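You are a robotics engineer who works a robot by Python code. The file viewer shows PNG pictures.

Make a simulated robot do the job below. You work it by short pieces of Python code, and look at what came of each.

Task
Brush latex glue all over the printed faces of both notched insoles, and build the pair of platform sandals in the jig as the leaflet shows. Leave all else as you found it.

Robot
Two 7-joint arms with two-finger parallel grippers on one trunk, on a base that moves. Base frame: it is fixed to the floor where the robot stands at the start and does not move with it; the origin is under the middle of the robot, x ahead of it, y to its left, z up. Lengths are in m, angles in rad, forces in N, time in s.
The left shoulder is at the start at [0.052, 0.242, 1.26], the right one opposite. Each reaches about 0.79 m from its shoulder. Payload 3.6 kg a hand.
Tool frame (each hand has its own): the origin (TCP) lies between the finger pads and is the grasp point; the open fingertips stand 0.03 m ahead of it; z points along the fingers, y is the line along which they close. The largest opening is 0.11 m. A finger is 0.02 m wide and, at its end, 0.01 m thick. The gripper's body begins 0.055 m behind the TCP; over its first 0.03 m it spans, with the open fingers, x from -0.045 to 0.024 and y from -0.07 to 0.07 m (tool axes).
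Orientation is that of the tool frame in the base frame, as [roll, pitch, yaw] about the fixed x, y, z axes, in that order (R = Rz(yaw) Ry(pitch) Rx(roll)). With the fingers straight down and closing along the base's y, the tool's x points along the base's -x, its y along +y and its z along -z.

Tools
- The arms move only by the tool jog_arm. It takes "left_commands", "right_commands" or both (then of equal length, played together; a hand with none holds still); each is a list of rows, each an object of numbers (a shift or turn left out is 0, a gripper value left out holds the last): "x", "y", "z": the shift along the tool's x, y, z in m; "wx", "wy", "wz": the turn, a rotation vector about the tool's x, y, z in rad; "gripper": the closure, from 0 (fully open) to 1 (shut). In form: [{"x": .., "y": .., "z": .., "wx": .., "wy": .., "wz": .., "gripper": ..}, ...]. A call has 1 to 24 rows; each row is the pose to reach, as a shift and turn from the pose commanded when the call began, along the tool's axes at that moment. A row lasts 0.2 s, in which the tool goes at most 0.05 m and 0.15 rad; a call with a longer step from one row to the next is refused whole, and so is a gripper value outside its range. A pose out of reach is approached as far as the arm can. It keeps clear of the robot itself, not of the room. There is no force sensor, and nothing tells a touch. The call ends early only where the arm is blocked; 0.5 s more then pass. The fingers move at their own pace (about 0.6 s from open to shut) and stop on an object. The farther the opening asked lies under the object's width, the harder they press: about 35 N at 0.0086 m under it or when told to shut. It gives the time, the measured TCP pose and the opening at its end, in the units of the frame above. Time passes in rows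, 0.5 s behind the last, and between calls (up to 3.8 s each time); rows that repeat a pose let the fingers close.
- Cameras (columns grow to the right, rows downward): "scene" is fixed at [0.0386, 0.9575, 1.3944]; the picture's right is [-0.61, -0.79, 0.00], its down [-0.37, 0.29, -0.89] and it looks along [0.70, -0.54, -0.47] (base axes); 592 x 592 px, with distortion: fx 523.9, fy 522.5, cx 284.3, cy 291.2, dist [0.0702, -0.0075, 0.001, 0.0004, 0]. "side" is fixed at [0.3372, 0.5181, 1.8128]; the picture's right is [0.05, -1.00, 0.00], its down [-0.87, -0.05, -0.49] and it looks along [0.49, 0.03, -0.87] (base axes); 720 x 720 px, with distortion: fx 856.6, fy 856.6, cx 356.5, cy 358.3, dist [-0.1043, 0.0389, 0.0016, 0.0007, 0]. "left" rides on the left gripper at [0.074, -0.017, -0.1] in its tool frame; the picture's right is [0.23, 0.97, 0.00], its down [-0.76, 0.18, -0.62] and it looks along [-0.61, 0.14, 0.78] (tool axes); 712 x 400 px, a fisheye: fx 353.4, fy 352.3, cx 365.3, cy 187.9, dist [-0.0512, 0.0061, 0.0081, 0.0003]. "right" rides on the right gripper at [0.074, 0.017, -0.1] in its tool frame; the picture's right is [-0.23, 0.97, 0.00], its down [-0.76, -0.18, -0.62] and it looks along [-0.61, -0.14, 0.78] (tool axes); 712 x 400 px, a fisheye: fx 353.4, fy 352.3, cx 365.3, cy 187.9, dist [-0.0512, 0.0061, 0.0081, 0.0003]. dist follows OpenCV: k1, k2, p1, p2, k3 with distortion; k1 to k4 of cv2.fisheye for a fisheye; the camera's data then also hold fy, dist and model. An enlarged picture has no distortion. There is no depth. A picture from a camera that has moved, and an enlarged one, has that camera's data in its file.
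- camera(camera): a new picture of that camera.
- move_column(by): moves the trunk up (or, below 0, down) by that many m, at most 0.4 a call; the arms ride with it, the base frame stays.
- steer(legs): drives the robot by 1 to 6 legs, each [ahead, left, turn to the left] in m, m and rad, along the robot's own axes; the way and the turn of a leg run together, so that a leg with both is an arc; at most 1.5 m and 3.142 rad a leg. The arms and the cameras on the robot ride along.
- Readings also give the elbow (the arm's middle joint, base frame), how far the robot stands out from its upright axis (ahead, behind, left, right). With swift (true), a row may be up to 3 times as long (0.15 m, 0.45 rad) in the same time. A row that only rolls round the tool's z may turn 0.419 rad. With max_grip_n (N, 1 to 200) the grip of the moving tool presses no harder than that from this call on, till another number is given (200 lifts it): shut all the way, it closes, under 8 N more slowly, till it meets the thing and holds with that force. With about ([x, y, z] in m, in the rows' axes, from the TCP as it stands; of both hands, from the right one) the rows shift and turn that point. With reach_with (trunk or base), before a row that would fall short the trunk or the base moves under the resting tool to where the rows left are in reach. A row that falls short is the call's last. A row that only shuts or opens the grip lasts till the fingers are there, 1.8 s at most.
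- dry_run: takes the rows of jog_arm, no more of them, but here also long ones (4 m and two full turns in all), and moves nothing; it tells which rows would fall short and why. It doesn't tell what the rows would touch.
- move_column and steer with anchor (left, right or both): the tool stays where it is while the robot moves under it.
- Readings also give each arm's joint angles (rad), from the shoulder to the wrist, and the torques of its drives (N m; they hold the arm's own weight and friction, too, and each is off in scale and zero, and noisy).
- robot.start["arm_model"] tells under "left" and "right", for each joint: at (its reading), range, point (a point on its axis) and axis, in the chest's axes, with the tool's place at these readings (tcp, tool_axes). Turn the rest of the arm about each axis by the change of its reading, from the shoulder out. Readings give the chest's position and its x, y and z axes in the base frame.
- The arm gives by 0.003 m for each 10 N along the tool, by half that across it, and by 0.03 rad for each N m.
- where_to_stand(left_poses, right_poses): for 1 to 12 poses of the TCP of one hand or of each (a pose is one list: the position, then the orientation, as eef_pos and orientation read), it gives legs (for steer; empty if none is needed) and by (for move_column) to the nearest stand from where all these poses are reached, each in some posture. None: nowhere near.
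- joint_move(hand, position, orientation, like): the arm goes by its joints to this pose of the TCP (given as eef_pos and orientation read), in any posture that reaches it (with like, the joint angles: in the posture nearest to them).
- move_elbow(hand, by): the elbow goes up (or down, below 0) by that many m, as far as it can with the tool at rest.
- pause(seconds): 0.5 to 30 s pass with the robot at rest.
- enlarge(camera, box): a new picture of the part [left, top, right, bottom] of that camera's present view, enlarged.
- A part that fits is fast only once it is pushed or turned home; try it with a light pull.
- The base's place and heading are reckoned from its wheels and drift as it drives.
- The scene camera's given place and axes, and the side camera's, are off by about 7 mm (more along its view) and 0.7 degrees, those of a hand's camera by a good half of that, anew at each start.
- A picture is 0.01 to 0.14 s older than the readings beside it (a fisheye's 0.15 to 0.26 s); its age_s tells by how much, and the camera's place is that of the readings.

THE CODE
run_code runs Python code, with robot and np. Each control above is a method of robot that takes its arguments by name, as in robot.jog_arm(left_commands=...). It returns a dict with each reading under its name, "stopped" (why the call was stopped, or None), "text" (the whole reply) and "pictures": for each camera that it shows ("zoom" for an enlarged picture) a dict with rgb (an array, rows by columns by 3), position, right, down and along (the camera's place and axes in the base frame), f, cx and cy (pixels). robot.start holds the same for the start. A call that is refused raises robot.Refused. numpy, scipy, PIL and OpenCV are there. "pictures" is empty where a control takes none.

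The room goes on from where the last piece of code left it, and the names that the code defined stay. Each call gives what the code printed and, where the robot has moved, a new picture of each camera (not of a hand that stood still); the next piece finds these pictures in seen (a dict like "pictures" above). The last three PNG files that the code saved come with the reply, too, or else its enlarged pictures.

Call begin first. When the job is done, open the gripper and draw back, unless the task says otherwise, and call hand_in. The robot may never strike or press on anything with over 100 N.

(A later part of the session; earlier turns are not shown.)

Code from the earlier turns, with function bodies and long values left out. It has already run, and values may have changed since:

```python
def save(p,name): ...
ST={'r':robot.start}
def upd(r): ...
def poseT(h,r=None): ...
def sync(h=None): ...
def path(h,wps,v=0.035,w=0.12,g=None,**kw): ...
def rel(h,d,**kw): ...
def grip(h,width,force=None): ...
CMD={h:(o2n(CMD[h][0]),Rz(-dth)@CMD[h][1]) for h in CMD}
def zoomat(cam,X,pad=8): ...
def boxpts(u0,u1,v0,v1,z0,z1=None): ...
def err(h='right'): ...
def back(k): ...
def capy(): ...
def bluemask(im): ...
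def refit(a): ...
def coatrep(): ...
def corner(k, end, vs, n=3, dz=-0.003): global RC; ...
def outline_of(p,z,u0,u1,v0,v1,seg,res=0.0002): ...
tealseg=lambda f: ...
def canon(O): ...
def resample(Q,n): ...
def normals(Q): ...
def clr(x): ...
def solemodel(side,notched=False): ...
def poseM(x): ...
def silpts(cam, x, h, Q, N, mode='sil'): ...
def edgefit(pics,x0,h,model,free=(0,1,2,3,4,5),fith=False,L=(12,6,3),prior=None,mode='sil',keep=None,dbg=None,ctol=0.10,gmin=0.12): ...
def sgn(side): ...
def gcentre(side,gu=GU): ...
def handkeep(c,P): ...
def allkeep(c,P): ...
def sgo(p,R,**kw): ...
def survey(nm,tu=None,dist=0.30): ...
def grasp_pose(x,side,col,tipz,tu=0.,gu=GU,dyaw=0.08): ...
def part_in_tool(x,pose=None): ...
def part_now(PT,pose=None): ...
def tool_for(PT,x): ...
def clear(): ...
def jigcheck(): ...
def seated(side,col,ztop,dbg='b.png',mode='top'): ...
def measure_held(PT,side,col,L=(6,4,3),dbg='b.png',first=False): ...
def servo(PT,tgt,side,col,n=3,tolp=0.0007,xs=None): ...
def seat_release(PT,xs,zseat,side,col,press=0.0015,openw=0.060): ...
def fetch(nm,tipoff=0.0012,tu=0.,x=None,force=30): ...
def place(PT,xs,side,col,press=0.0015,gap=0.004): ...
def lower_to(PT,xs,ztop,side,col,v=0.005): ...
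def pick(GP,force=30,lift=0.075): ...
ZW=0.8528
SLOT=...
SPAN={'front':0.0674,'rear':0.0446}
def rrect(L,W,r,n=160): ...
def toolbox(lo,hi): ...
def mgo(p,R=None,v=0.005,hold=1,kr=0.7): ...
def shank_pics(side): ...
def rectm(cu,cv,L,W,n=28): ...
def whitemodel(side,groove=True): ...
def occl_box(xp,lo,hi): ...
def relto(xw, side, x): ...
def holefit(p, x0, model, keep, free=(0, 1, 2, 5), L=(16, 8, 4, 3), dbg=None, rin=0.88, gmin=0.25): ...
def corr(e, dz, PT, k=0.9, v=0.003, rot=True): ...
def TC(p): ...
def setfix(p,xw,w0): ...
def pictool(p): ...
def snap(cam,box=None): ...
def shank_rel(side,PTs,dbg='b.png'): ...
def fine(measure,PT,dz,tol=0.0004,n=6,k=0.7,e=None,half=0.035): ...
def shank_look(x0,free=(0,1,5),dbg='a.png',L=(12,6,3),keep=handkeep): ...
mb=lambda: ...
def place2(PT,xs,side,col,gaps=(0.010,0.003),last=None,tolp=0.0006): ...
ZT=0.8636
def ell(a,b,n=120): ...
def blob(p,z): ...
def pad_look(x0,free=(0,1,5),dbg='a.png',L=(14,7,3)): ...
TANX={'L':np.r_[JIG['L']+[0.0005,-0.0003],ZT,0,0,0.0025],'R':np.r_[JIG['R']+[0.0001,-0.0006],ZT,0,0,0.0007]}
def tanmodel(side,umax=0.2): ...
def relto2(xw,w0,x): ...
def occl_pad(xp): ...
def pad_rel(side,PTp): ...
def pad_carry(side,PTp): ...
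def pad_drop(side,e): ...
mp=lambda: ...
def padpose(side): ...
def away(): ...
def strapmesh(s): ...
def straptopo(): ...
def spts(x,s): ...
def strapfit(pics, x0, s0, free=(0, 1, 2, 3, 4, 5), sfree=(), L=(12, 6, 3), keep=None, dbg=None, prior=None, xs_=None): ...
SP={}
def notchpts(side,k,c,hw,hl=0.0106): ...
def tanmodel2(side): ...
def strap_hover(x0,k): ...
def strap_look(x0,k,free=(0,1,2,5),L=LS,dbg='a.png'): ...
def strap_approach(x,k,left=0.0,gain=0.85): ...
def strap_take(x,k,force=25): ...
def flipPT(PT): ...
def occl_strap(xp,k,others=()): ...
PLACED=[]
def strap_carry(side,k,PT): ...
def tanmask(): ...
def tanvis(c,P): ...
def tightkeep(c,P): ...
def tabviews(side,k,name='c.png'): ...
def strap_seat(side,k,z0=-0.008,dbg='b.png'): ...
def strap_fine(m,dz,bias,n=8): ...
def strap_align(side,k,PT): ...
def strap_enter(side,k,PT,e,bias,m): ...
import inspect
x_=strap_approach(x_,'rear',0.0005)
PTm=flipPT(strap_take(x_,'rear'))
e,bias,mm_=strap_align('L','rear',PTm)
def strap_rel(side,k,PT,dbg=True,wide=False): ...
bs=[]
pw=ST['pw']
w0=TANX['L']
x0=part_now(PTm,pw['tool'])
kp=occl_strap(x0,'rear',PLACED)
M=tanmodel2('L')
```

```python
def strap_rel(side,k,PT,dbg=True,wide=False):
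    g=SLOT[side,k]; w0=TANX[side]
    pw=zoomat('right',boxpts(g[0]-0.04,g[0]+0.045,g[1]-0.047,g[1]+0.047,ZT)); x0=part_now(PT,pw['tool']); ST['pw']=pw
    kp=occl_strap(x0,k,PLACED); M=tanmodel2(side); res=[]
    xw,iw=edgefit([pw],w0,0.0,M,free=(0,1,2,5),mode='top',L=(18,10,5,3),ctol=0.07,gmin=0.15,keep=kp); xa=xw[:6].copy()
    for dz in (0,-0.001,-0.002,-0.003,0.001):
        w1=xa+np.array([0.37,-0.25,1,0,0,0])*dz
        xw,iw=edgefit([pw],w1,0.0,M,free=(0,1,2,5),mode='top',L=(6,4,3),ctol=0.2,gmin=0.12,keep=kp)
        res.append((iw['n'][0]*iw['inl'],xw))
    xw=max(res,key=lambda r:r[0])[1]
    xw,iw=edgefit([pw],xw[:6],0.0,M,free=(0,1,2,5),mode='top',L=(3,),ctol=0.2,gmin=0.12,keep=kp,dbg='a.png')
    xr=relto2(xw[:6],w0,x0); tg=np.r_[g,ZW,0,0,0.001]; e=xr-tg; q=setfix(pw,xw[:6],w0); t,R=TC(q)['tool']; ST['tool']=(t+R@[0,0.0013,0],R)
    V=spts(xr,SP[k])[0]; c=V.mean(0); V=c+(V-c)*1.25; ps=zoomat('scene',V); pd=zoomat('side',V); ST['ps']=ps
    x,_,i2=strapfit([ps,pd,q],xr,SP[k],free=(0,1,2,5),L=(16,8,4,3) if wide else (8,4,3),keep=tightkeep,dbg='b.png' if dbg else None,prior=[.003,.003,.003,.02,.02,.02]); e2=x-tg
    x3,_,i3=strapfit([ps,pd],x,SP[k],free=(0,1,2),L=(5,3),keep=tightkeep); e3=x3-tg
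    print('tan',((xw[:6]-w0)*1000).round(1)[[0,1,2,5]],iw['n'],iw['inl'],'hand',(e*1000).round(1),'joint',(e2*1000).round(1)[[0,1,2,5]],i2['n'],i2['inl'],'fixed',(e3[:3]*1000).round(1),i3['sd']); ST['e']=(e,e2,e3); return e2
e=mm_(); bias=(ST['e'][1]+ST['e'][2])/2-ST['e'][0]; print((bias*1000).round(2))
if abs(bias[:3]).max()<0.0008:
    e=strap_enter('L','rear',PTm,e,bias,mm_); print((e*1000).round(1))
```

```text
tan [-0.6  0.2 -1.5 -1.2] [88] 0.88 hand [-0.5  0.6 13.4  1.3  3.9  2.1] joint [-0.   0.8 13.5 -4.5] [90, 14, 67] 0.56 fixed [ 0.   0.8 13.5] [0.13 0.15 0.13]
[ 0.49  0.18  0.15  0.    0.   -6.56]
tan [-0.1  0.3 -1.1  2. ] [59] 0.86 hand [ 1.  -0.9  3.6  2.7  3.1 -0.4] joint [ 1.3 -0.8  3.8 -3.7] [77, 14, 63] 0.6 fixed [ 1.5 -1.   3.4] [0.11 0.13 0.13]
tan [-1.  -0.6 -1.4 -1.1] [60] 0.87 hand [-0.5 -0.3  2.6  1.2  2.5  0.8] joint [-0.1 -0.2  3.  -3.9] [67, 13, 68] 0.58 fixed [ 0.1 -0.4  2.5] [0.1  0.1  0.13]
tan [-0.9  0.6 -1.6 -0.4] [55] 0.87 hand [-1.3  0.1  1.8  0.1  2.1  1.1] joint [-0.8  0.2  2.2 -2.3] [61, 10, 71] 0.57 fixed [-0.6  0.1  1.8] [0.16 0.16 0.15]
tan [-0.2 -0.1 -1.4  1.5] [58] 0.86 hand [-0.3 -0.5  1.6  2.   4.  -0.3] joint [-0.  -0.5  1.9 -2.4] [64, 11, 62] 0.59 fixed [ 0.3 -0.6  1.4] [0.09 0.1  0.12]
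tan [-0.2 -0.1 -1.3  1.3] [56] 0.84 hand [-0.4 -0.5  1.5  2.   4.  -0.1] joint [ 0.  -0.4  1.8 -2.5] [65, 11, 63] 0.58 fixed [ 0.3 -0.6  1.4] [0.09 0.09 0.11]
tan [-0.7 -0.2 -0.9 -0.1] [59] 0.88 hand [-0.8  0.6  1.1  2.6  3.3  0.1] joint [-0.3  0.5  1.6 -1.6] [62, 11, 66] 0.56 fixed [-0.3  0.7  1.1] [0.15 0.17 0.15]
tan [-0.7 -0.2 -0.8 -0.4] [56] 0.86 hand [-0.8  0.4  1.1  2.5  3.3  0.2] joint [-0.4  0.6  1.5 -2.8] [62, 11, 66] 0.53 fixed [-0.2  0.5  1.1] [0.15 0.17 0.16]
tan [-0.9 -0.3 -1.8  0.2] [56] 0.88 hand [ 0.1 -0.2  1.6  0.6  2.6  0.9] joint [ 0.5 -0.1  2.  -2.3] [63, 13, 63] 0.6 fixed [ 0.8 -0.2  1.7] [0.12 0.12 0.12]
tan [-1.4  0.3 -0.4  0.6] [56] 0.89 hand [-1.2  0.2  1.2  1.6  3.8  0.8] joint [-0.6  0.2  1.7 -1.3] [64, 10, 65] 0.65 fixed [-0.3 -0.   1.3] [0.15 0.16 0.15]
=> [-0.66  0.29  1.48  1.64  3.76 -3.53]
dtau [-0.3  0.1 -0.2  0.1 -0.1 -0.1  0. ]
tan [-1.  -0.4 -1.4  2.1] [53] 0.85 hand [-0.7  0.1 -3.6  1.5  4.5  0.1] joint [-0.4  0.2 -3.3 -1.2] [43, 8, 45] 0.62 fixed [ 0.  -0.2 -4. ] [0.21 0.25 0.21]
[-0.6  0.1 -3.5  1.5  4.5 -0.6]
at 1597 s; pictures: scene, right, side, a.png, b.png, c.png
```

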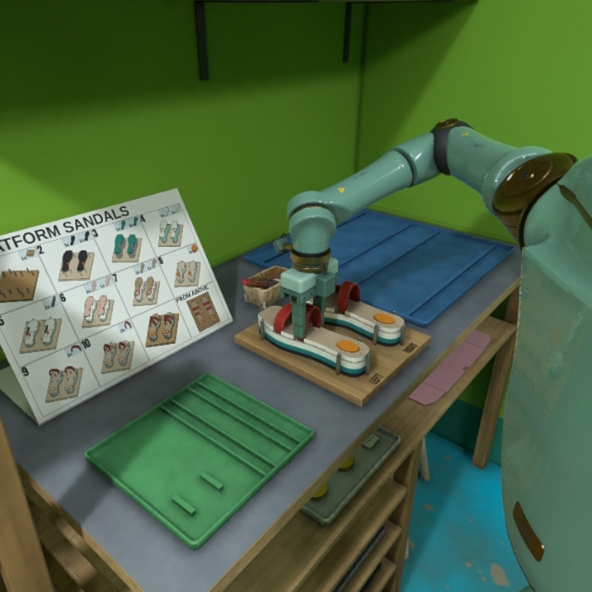

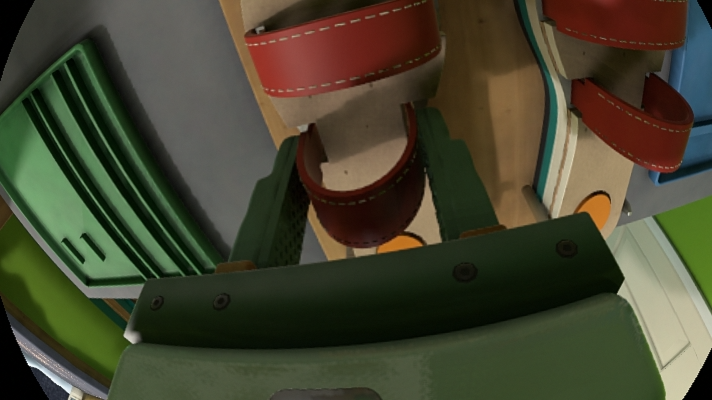

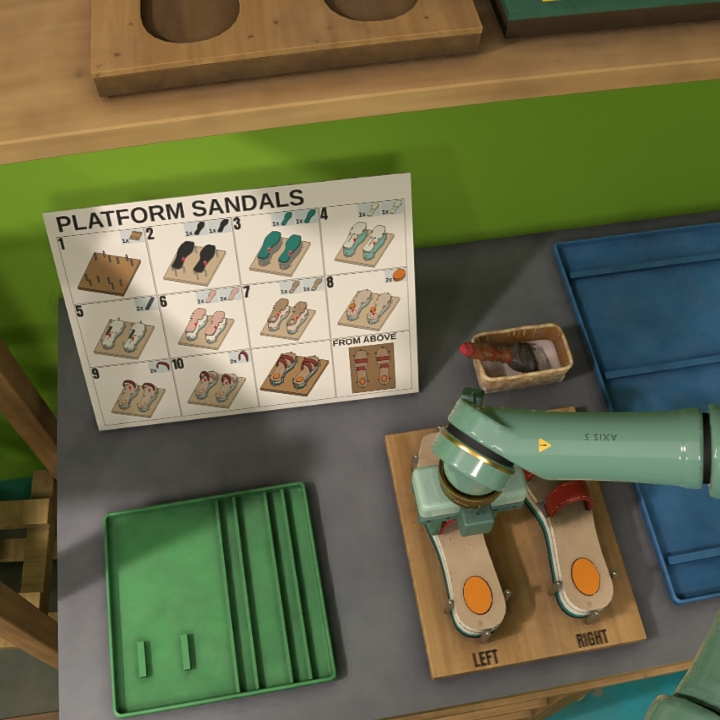

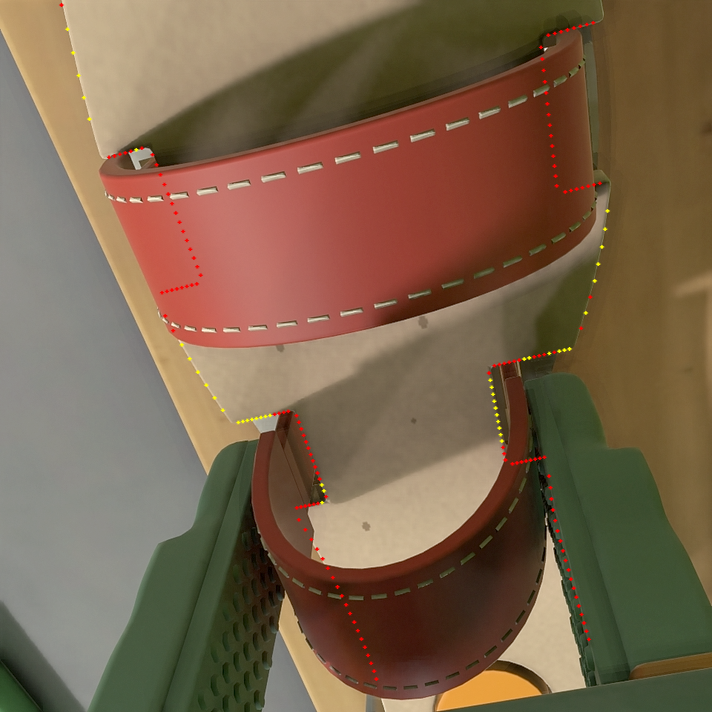

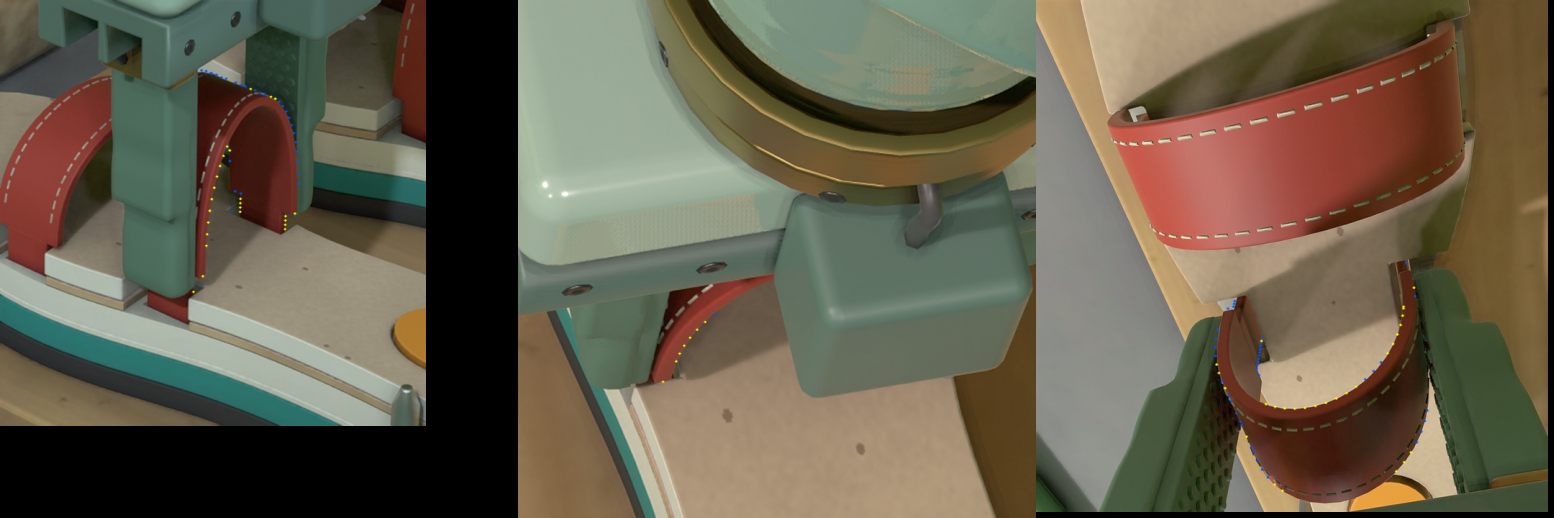

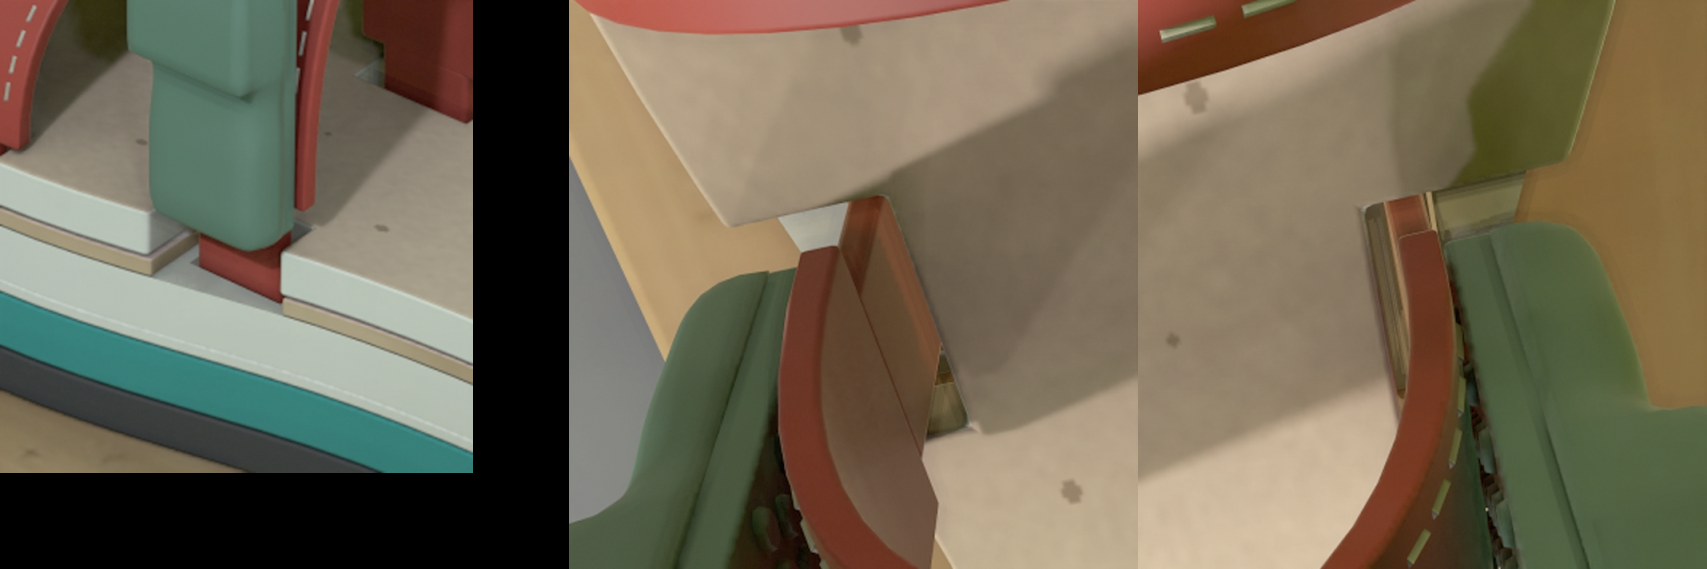

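```python
rel('right',[0,0,-0.0027],v=0.0008,hold=1)
grip('right',SPAN['rear']+0.010)
upd(robot.pause(seconds=0.6))
rel('right',[0,0,0.025],v=0.005)
rel('right',[0,0,0.06],v=0.015)
away()
for s_,k_ in (('R','front'),('R','rear'),('L','front'),('L','rear')): strap_seat(s_,k_)
```

```text
seat R front [-0.6  0.2 -8.8 -3.5  7.4  6.4] [67, 74] 0.73 [0.15 0.21 0.14 9.16 3.29 2.27]
seat R rear [-0.3 -0.1 -9.2 -1.5 -0.9 -3.2] [60, 56] 0.8 [0.13 0.13 0.11 2.82 2.03 2.6 ]
seat L front [-0.7  0.4 -9.  -8.3 12.5  0.8] [64, 78] 0.82 [0.14 0.11 0.12 5.27 2.98 1.74]
seat L rear [-0.1  0.6 -9.1 -3.   2.5  6.6] [60, 67] 0.72 [0.19 0.25 0.18 6.69 3.35 3.19]
at 1604 s; pictures: scene, right, side, b.png
```

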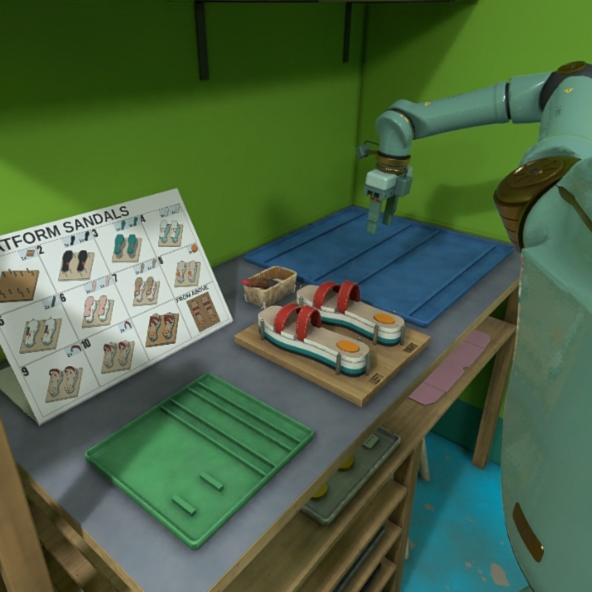

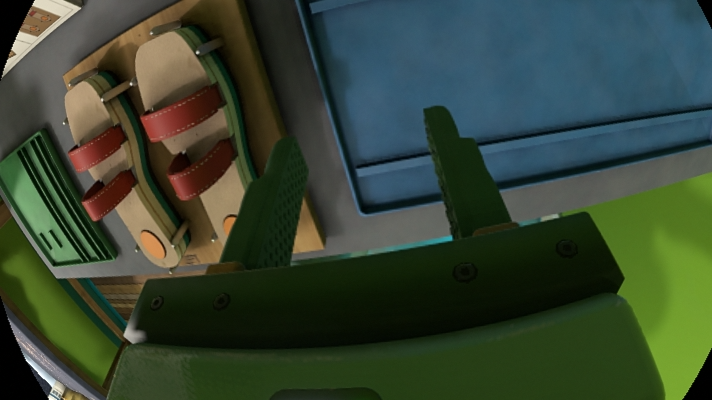

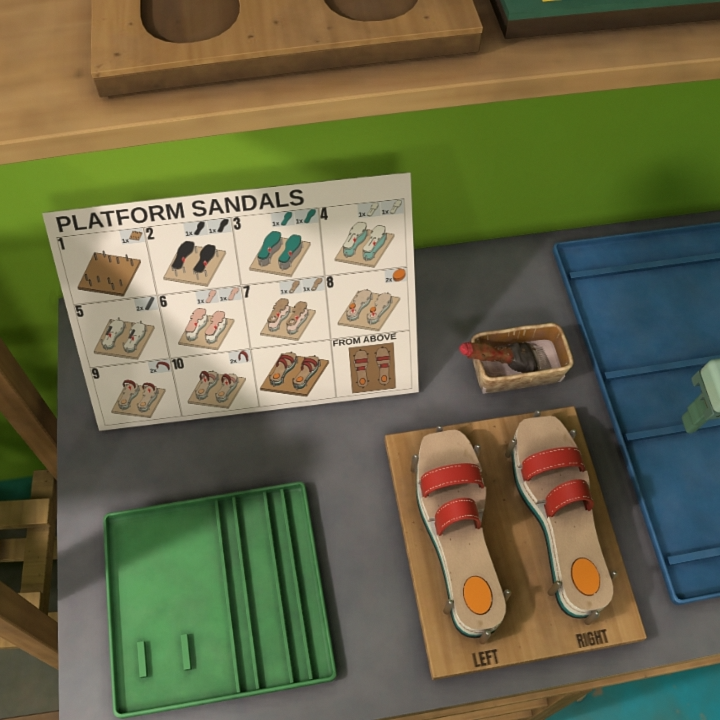

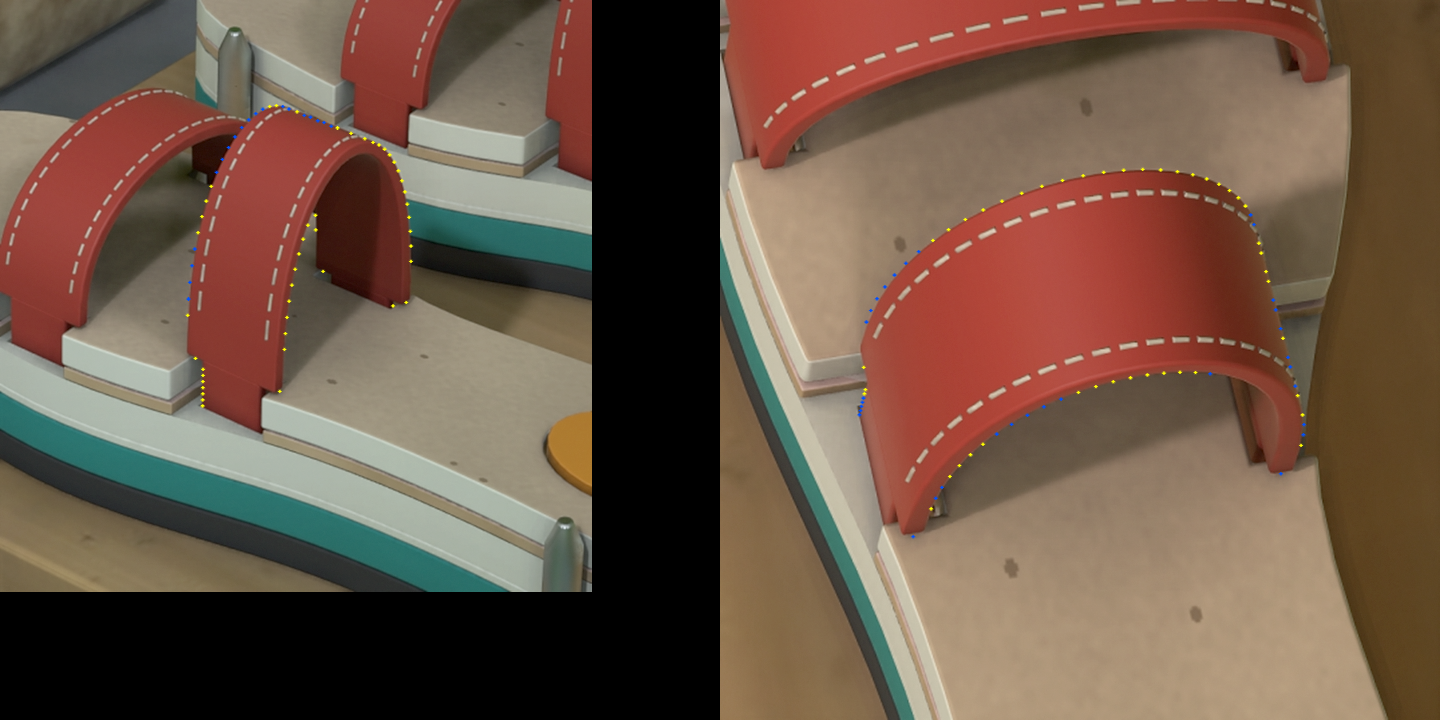

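```python
PLACED.append((np.r_[SLOT['L','rear'],ZW-0.009,0,0,0],'rear'))
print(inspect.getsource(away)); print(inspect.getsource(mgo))
Rp=tool_for(PTm,np.r_[SLOT['R','front'],ZT,0,0,0.001])[1]; print(Rp)
def apex(k): return ZW-0.009+SP[k][5]+SP[k][7]+SP[k][1]+SP[k][2]/2
def press_hover(side,k):
    g=SLOT[side,k]; sync('right'); p0=CMD['right'][0]
    path('right',[([p0[0],p0[1],0.99],None),([g[0],g[1],0.99],Rp),([g[0],g[1],apex(k)+0.030+0.010],Rp,0.012)]); upd(robot.pause(seconds=0.5))
    mgo(np.array([g[0]-0.0005,g[1]-0.0005,apex(k)+0.030+0.005]),Rp)
    b=boxpts(g[0]-0.03,g[0]+0.03,g[1]-0.04,g[1]+0.04,apex(k)); return zoomat('scene',b)
grip('right',0.0,force=15)
z1=press_hover('R','front'); save(z1,'a.png'); print(err(),apex('front'),apex('rear'))
```

```text
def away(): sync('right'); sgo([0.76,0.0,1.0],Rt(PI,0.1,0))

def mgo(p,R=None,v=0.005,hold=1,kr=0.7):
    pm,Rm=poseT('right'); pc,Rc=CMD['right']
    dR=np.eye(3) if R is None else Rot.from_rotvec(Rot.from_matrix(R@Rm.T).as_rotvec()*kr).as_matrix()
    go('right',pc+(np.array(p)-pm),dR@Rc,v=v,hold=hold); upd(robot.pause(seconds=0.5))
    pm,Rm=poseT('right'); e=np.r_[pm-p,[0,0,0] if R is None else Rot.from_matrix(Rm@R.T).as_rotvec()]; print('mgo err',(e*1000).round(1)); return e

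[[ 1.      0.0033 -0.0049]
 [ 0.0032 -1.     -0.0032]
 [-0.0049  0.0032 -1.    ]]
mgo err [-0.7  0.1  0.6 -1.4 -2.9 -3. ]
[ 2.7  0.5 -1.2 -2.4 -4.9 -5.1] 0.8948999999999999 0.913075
at 1611 s; pictures: scene, right, side, a.png
```

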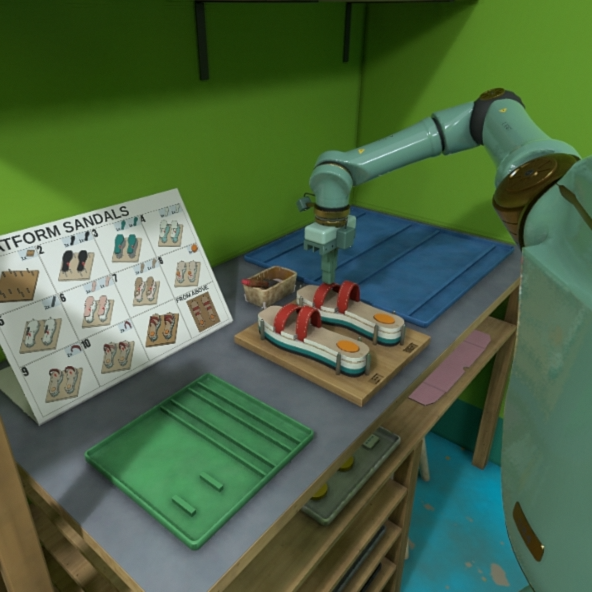

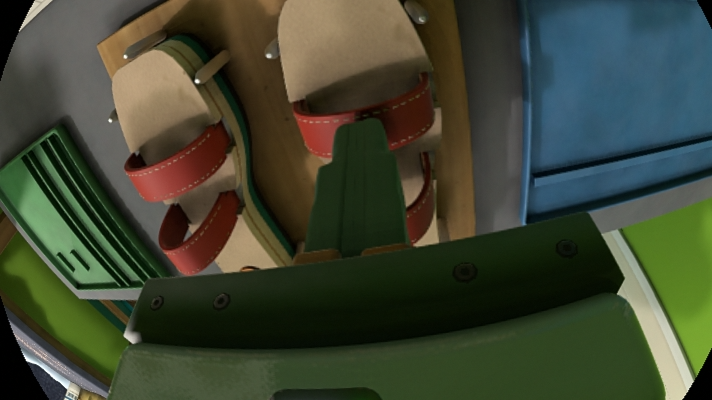

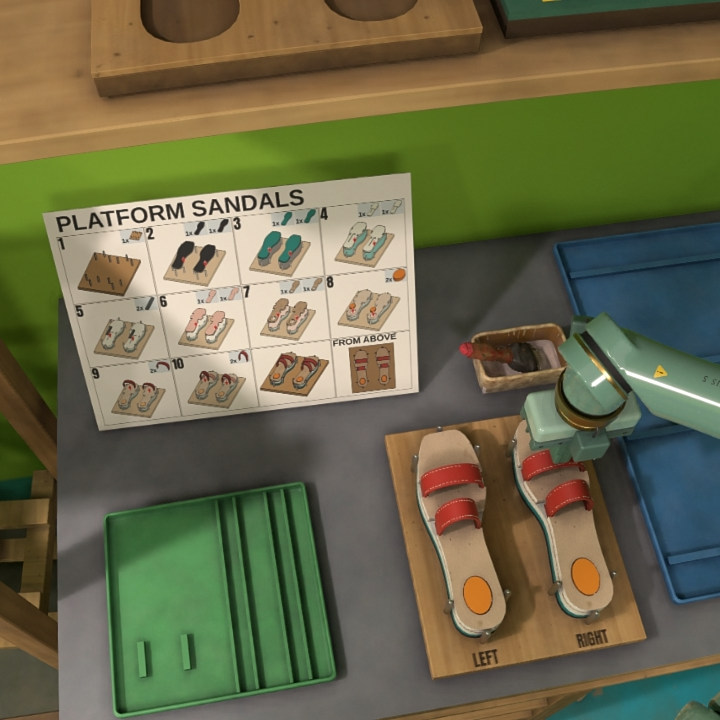

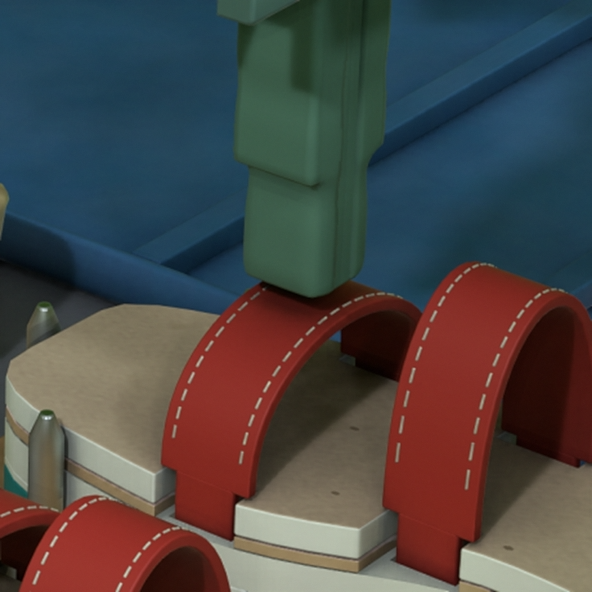

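```python
def press_do(side,k,steps=(0.004,0.003,0.002,0.002)):
    g=SLOT[side,k]; t0=np.array(ST['r']['right_joint torques']); b=boxpts(g[0]-0.03,g[0]+0.03,g[1]-0.04,g[1]+0.04,apex(k)-0.01); tot=0
    for s in steps:
        rel('right',[0,0,-s],v=0.001,hold=1); upd(robot.pause(seconds=0.5)); tot+=s
        dt=np.array(ST['r']['right_joint torques'])-t0
        print(side,k,round(tot*1000),'tip-apex',round((poseT('right')[0][2]-0.030-apex(k))*1000,1),'dtau',dt.round(1))
        if np.abs(dt).max()>14: break
    z=zoomat('scene',b)
    rel('right',[0,0,0.016],v=0.004); rel('right',[0,0,0.03],v=0.015); return z
z2=press_do('R','front'); save(z2,'a.png'); away(); strap_seat('R','front')
```

```text
R front 4 tip-apex 0.3 dtau [-0.   1.1 -0.1  0.4 -0.   0.   0. ]
R front 7 tip-apex 0.3 dtau [-1.4  0.3 -1.8  0.8  0.2  0.4  0. ]
R front 9 tip-apex 0.2 dtau [-2.  -0.5 -2.6  0.9  0.1  0.2 -0. ]
R front 11 tip-apex 0.2 dtau [-3.3 -2.  -4.1  1.7  0.5  0.5  0. ]
seat R front [-0.3  0.  -8.5 -0.2  6.9  3.9] [66, 71] 0.81 [0.14 0.13 0.12 4.2  2.79 1.89]
at 1620 s; pictures: scene, right, side, a.png, b.png
```

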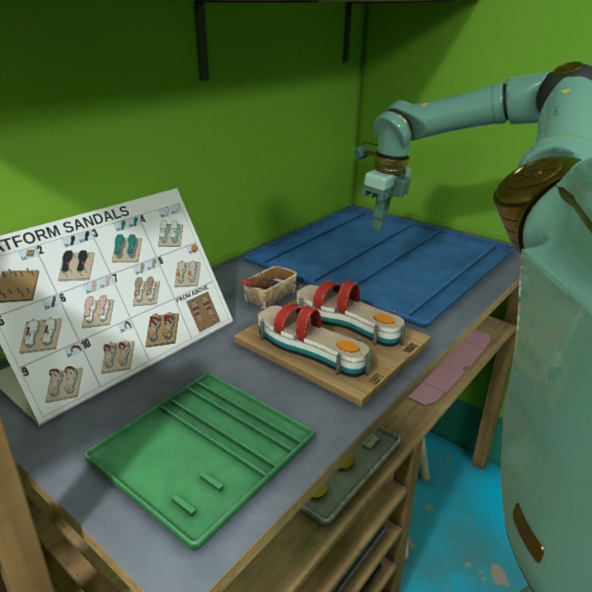

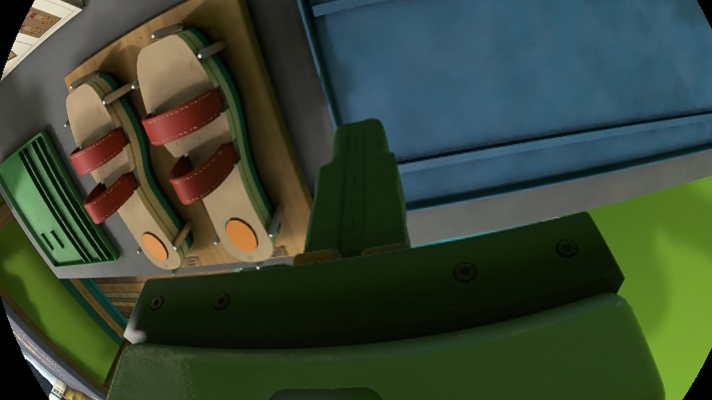

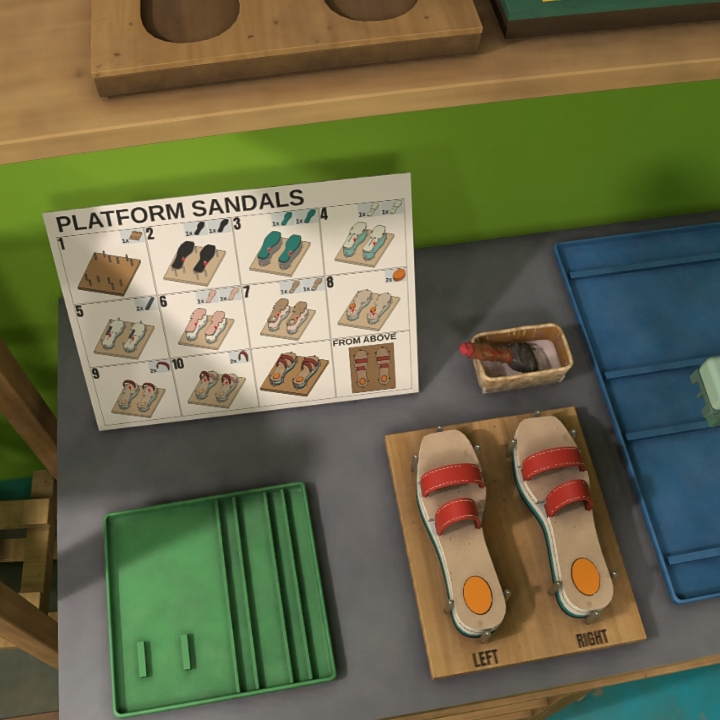

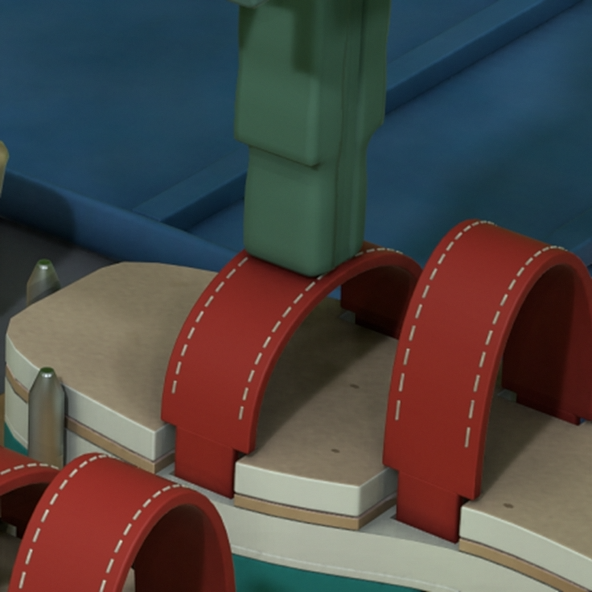

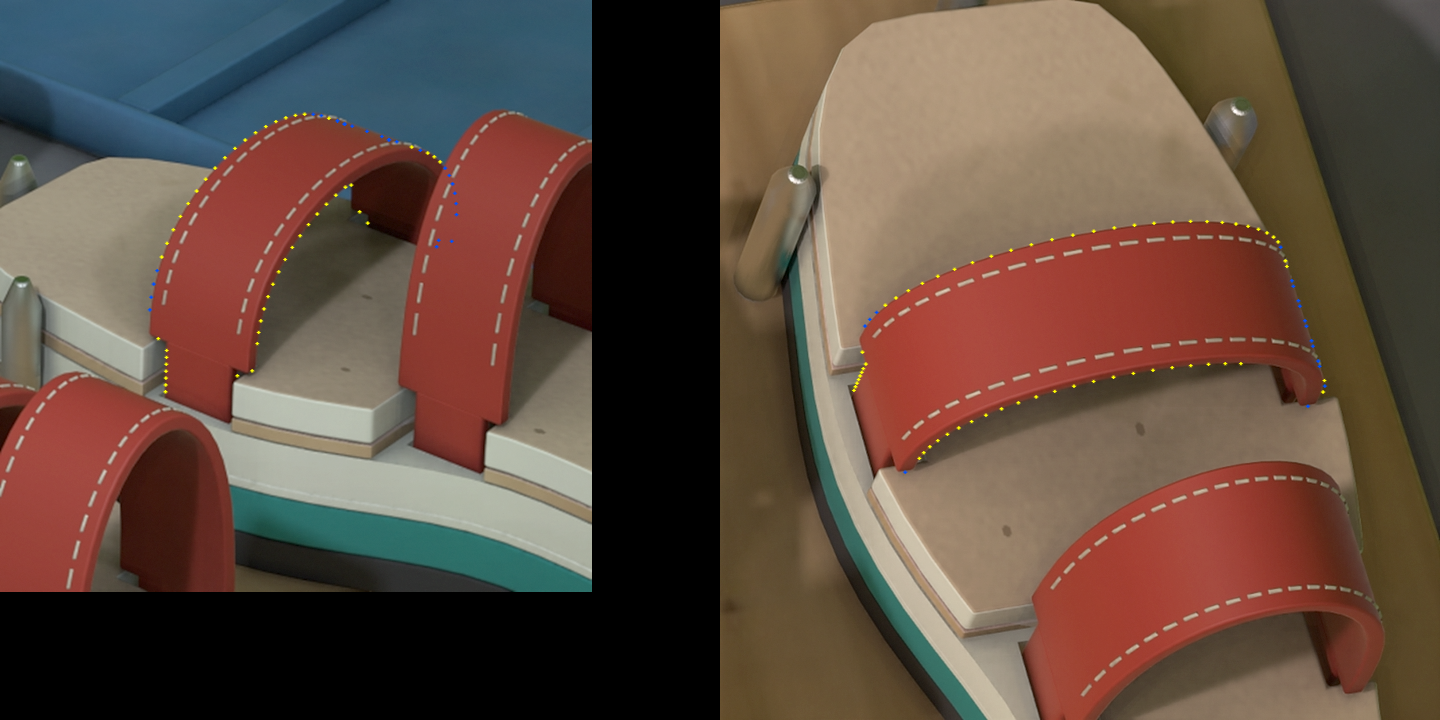

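```python
for s_,k_ in (('L','front'),('R','rear'),('L','rear')):
    press_hover(s_,k_); press_do(s_,k_)
away()
for s_,k_ in (('R','front'),('R','rear'),('L','front'),('L','rear')): strap_seat(s_,k_)
```

```text
mgo err [ 0.7  2.2 -2.7 -0.4 -2.9 -2. ]
L front 4 tip-apex -0.7 dtau [ 0.5 -0.4  0.3  0.4  0.1  0.1 -0. ]
L front 7 tip-apex -0.2 dtau [-0.8 -1.  -1.1  0.4  0.2 -0.1  0. ]
L front 9 tip-apex -0.2 dtau [-1.9 -1.9 -2.2  0.5  0.2 -0.1 -0. ]
L front 11 tip-apex -0.3 dtau [-2.9 -2.5 -3.4  0.7  0.2 -0.2 -0. ]
mgo err [ 2.1  1.1 -0.4 -5.4  4.1  2. ]
R rear 4 tip-apex -0.2 dtau [ 0.1 -0.1 -0.2 -0.  -0.   0.   0. ]
R rear 7 tip-apex -1.1 dtau [-0.3 -0.3 -0.5  0.5  0.1  0.1  0. ]
R rear 9 tip-apex -0.8 dtau [-1.4 -2.1 -2.   0.4  0.1 -0.1 -0. ]
R rear 11 tip-apex -1.0 dtau [-2.1 -2.8 -3.2  0.7  0.1 -0.1 -0. ]
mgo err [-1.  -1.  -0.4  2.6  0.1 -2. ]
L rear 4 tip-apex 1.0 dtau [ 0.2  0.8  0.1  0.  -0.  -0.1 -0. ]
L rear 7 tip-apex -0.6 dtau [-1.2 -0.3 -1.4  0.5  0.1  0.   0. ]
L rear 9 tip-apex -0.8 dtau [-2.8 -0.1 -3.  -0.4 -0.2  0.1  0. ]
L rear 11 tip-apex -0.9 dtau [-4.4 -1.7 -4.5  0.4  0.1  0.1  0. ]
seat R front [-0.3  0.  -8.5  0.1  7.2  3.8] [66, 68] 0.8 [0.14 0.13 0.12 4.27 2.81 1.89]
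seat R rear [-0.  -0.  -8.8 -1.8 -1.7 -3.8] [65, 57] 0.82 [0.12 0.14 0.11 3.02 2.05 2.55]
seat L front [-0.5  0.2 -8.4 -0.4 10.   0.4] [68, 77] 0.78 [0.16 0.11 0.12 4.62 3.3  1.86]
seat L rear [-0.4  0.3 -8.9  4.1  5.9  3.5] [60, 65] 0.71 [0.17 0.21 0.18 5.92 3.12 3.24]
at 1658 s; pictures: scene, right, side, b.png
```

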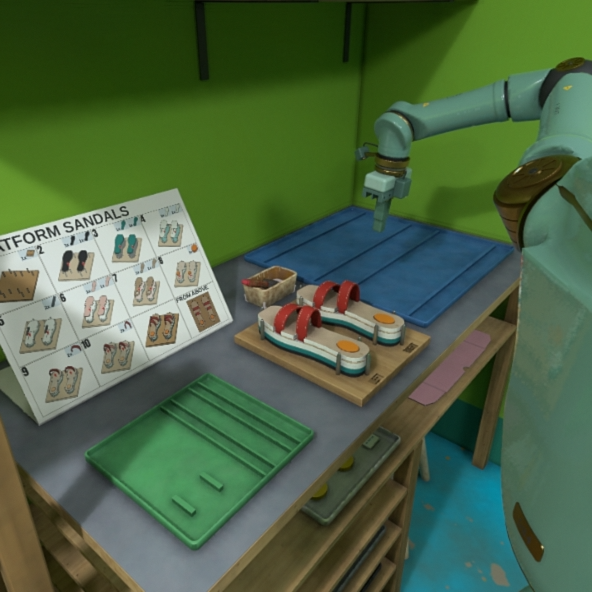

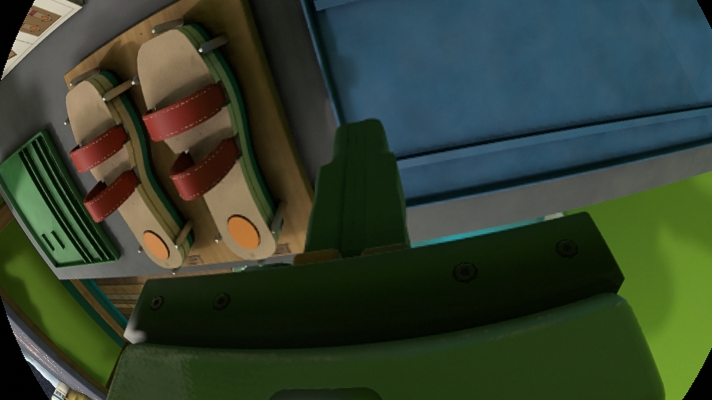

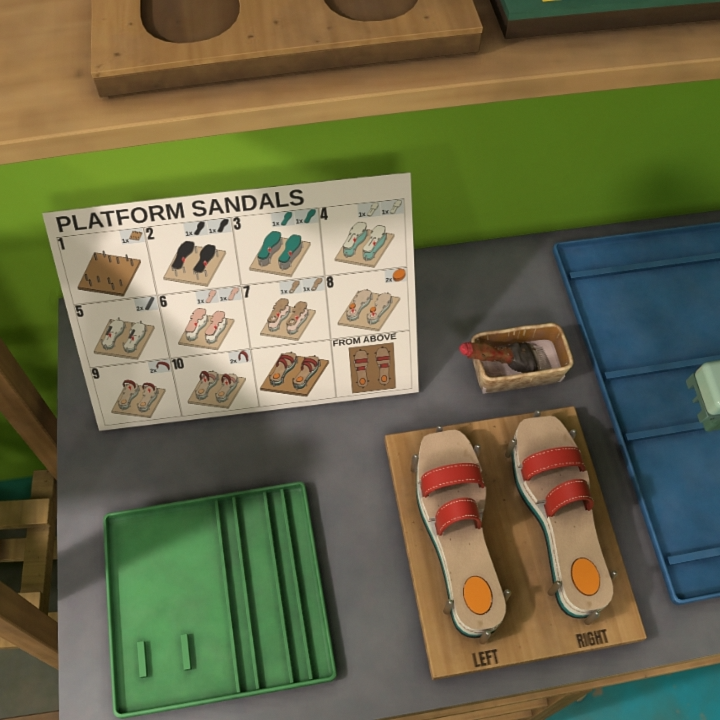

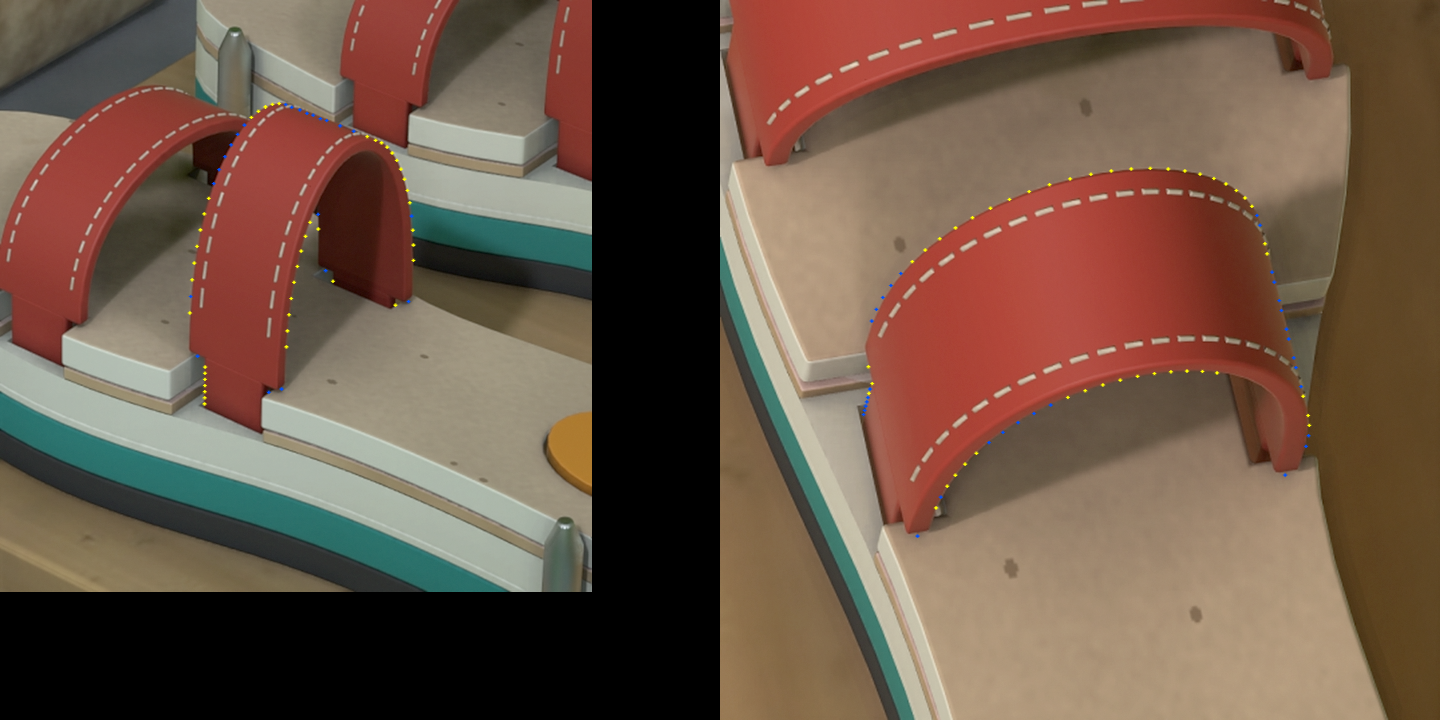

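```python
def pull_hover(side,k):
    g=SLOT[side,k]; sync('right'); grip('right',SPAN[k]+0.018); p0=CMD['right'][0]
    tgt=np.r_[g,ZW-0.0086+0.006,0,0,0.001]; p_,R_=tool_for(PTm,tgt)
    path('right',[([p0[0],p0[1],0.99],None),([p_[0],p_[1],0.99],R_),(p_+[0,0,0.02],R_,0.012)]); upd(robot.pause(seconds=0.5))
    mgo(p_+[0,0,0.004],R_); 
    return strap_look(np.r_[g,ZW-0.0086,0,0,0.001],k)
xq=pull_hover('L','rear')
```

```text
mgo err [ 0.6  3.5 -0.5 -1.4  1.1 -4. ]
strap [ 0.7309  0.2863  0.8426  0.      0.     -0.004 ] in tool [-3.5  5.8 61.2] [58] 0.79 0.53
at 1665 s; pictures: scene, right, side, a.png
```

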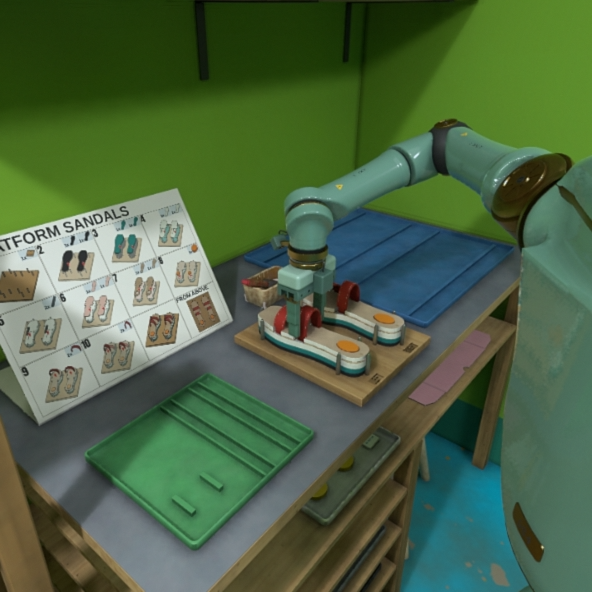

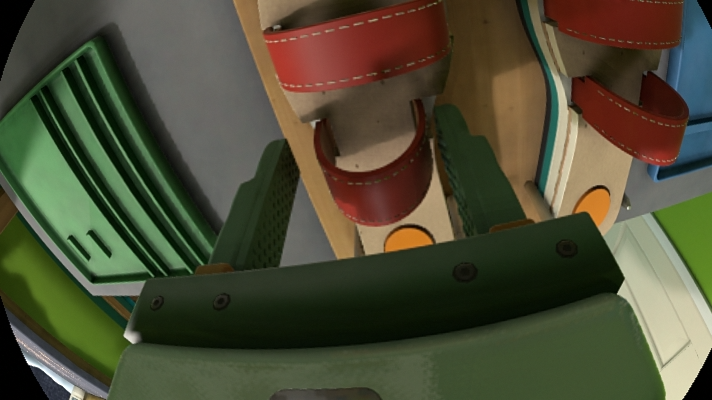

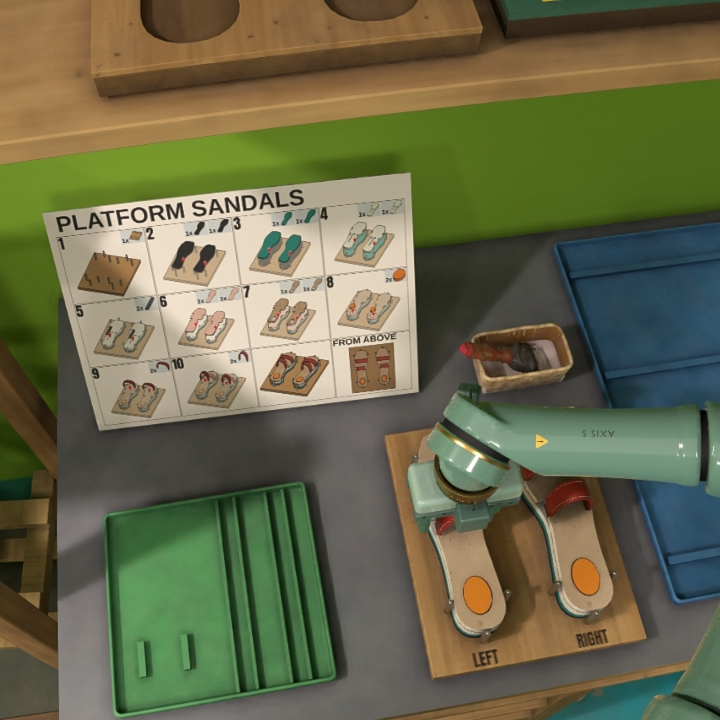

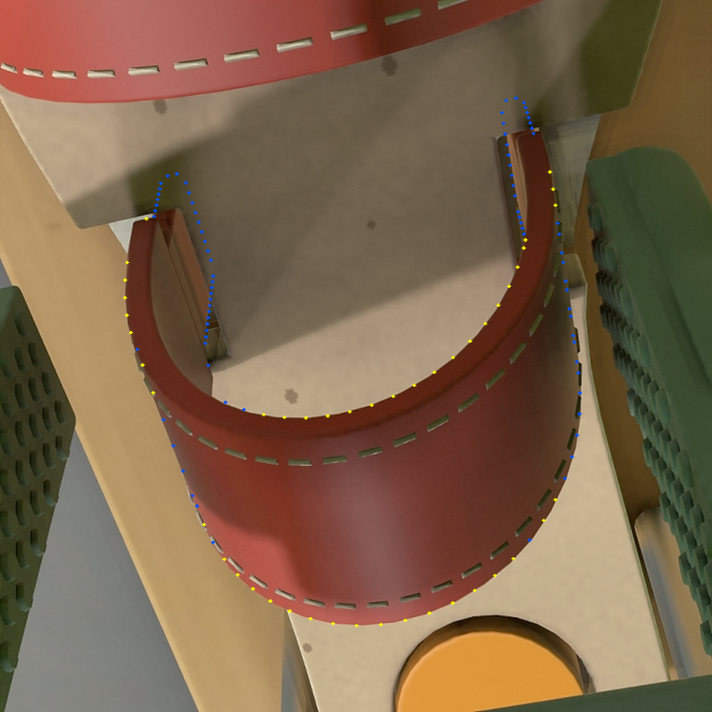

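```python
def pull_center(x,k,n=6):
    for i in range(n):
        t,R=ST['sp']['tool']; d=(x[:3]-t)@R-np.array([-0.0006,0.0012,0.0545])
        if abs(d[0])<0.0015 and abs(d[1])<0.0003 and abs(d[2])<0.0012: break
        d*=0.7; rel('right',R@d,v=0.002,hold=1); x=strap_look(x,k)
    return x
xq=pull_center(xq,'rear')
```

```text
strap [ 0.7298  0.285   0.8419  0.      0.     -0.0029] in tool [-1.3  1.3 55.9] [65] 0.71 0.61
strap [ 0.7298  0.2849  0.8418  0.      0.     -0.0022] in tool [-1.5  1.6 55.6] [61] 0.69 0.58
strap [ 0.7295  0.2857  0.8412  0.      0.     -0.0002] in tool [-0.8  1.  55.3] [63] 0.68 0.55
at 1669 s; pictures: scene, right, side, a.png
```

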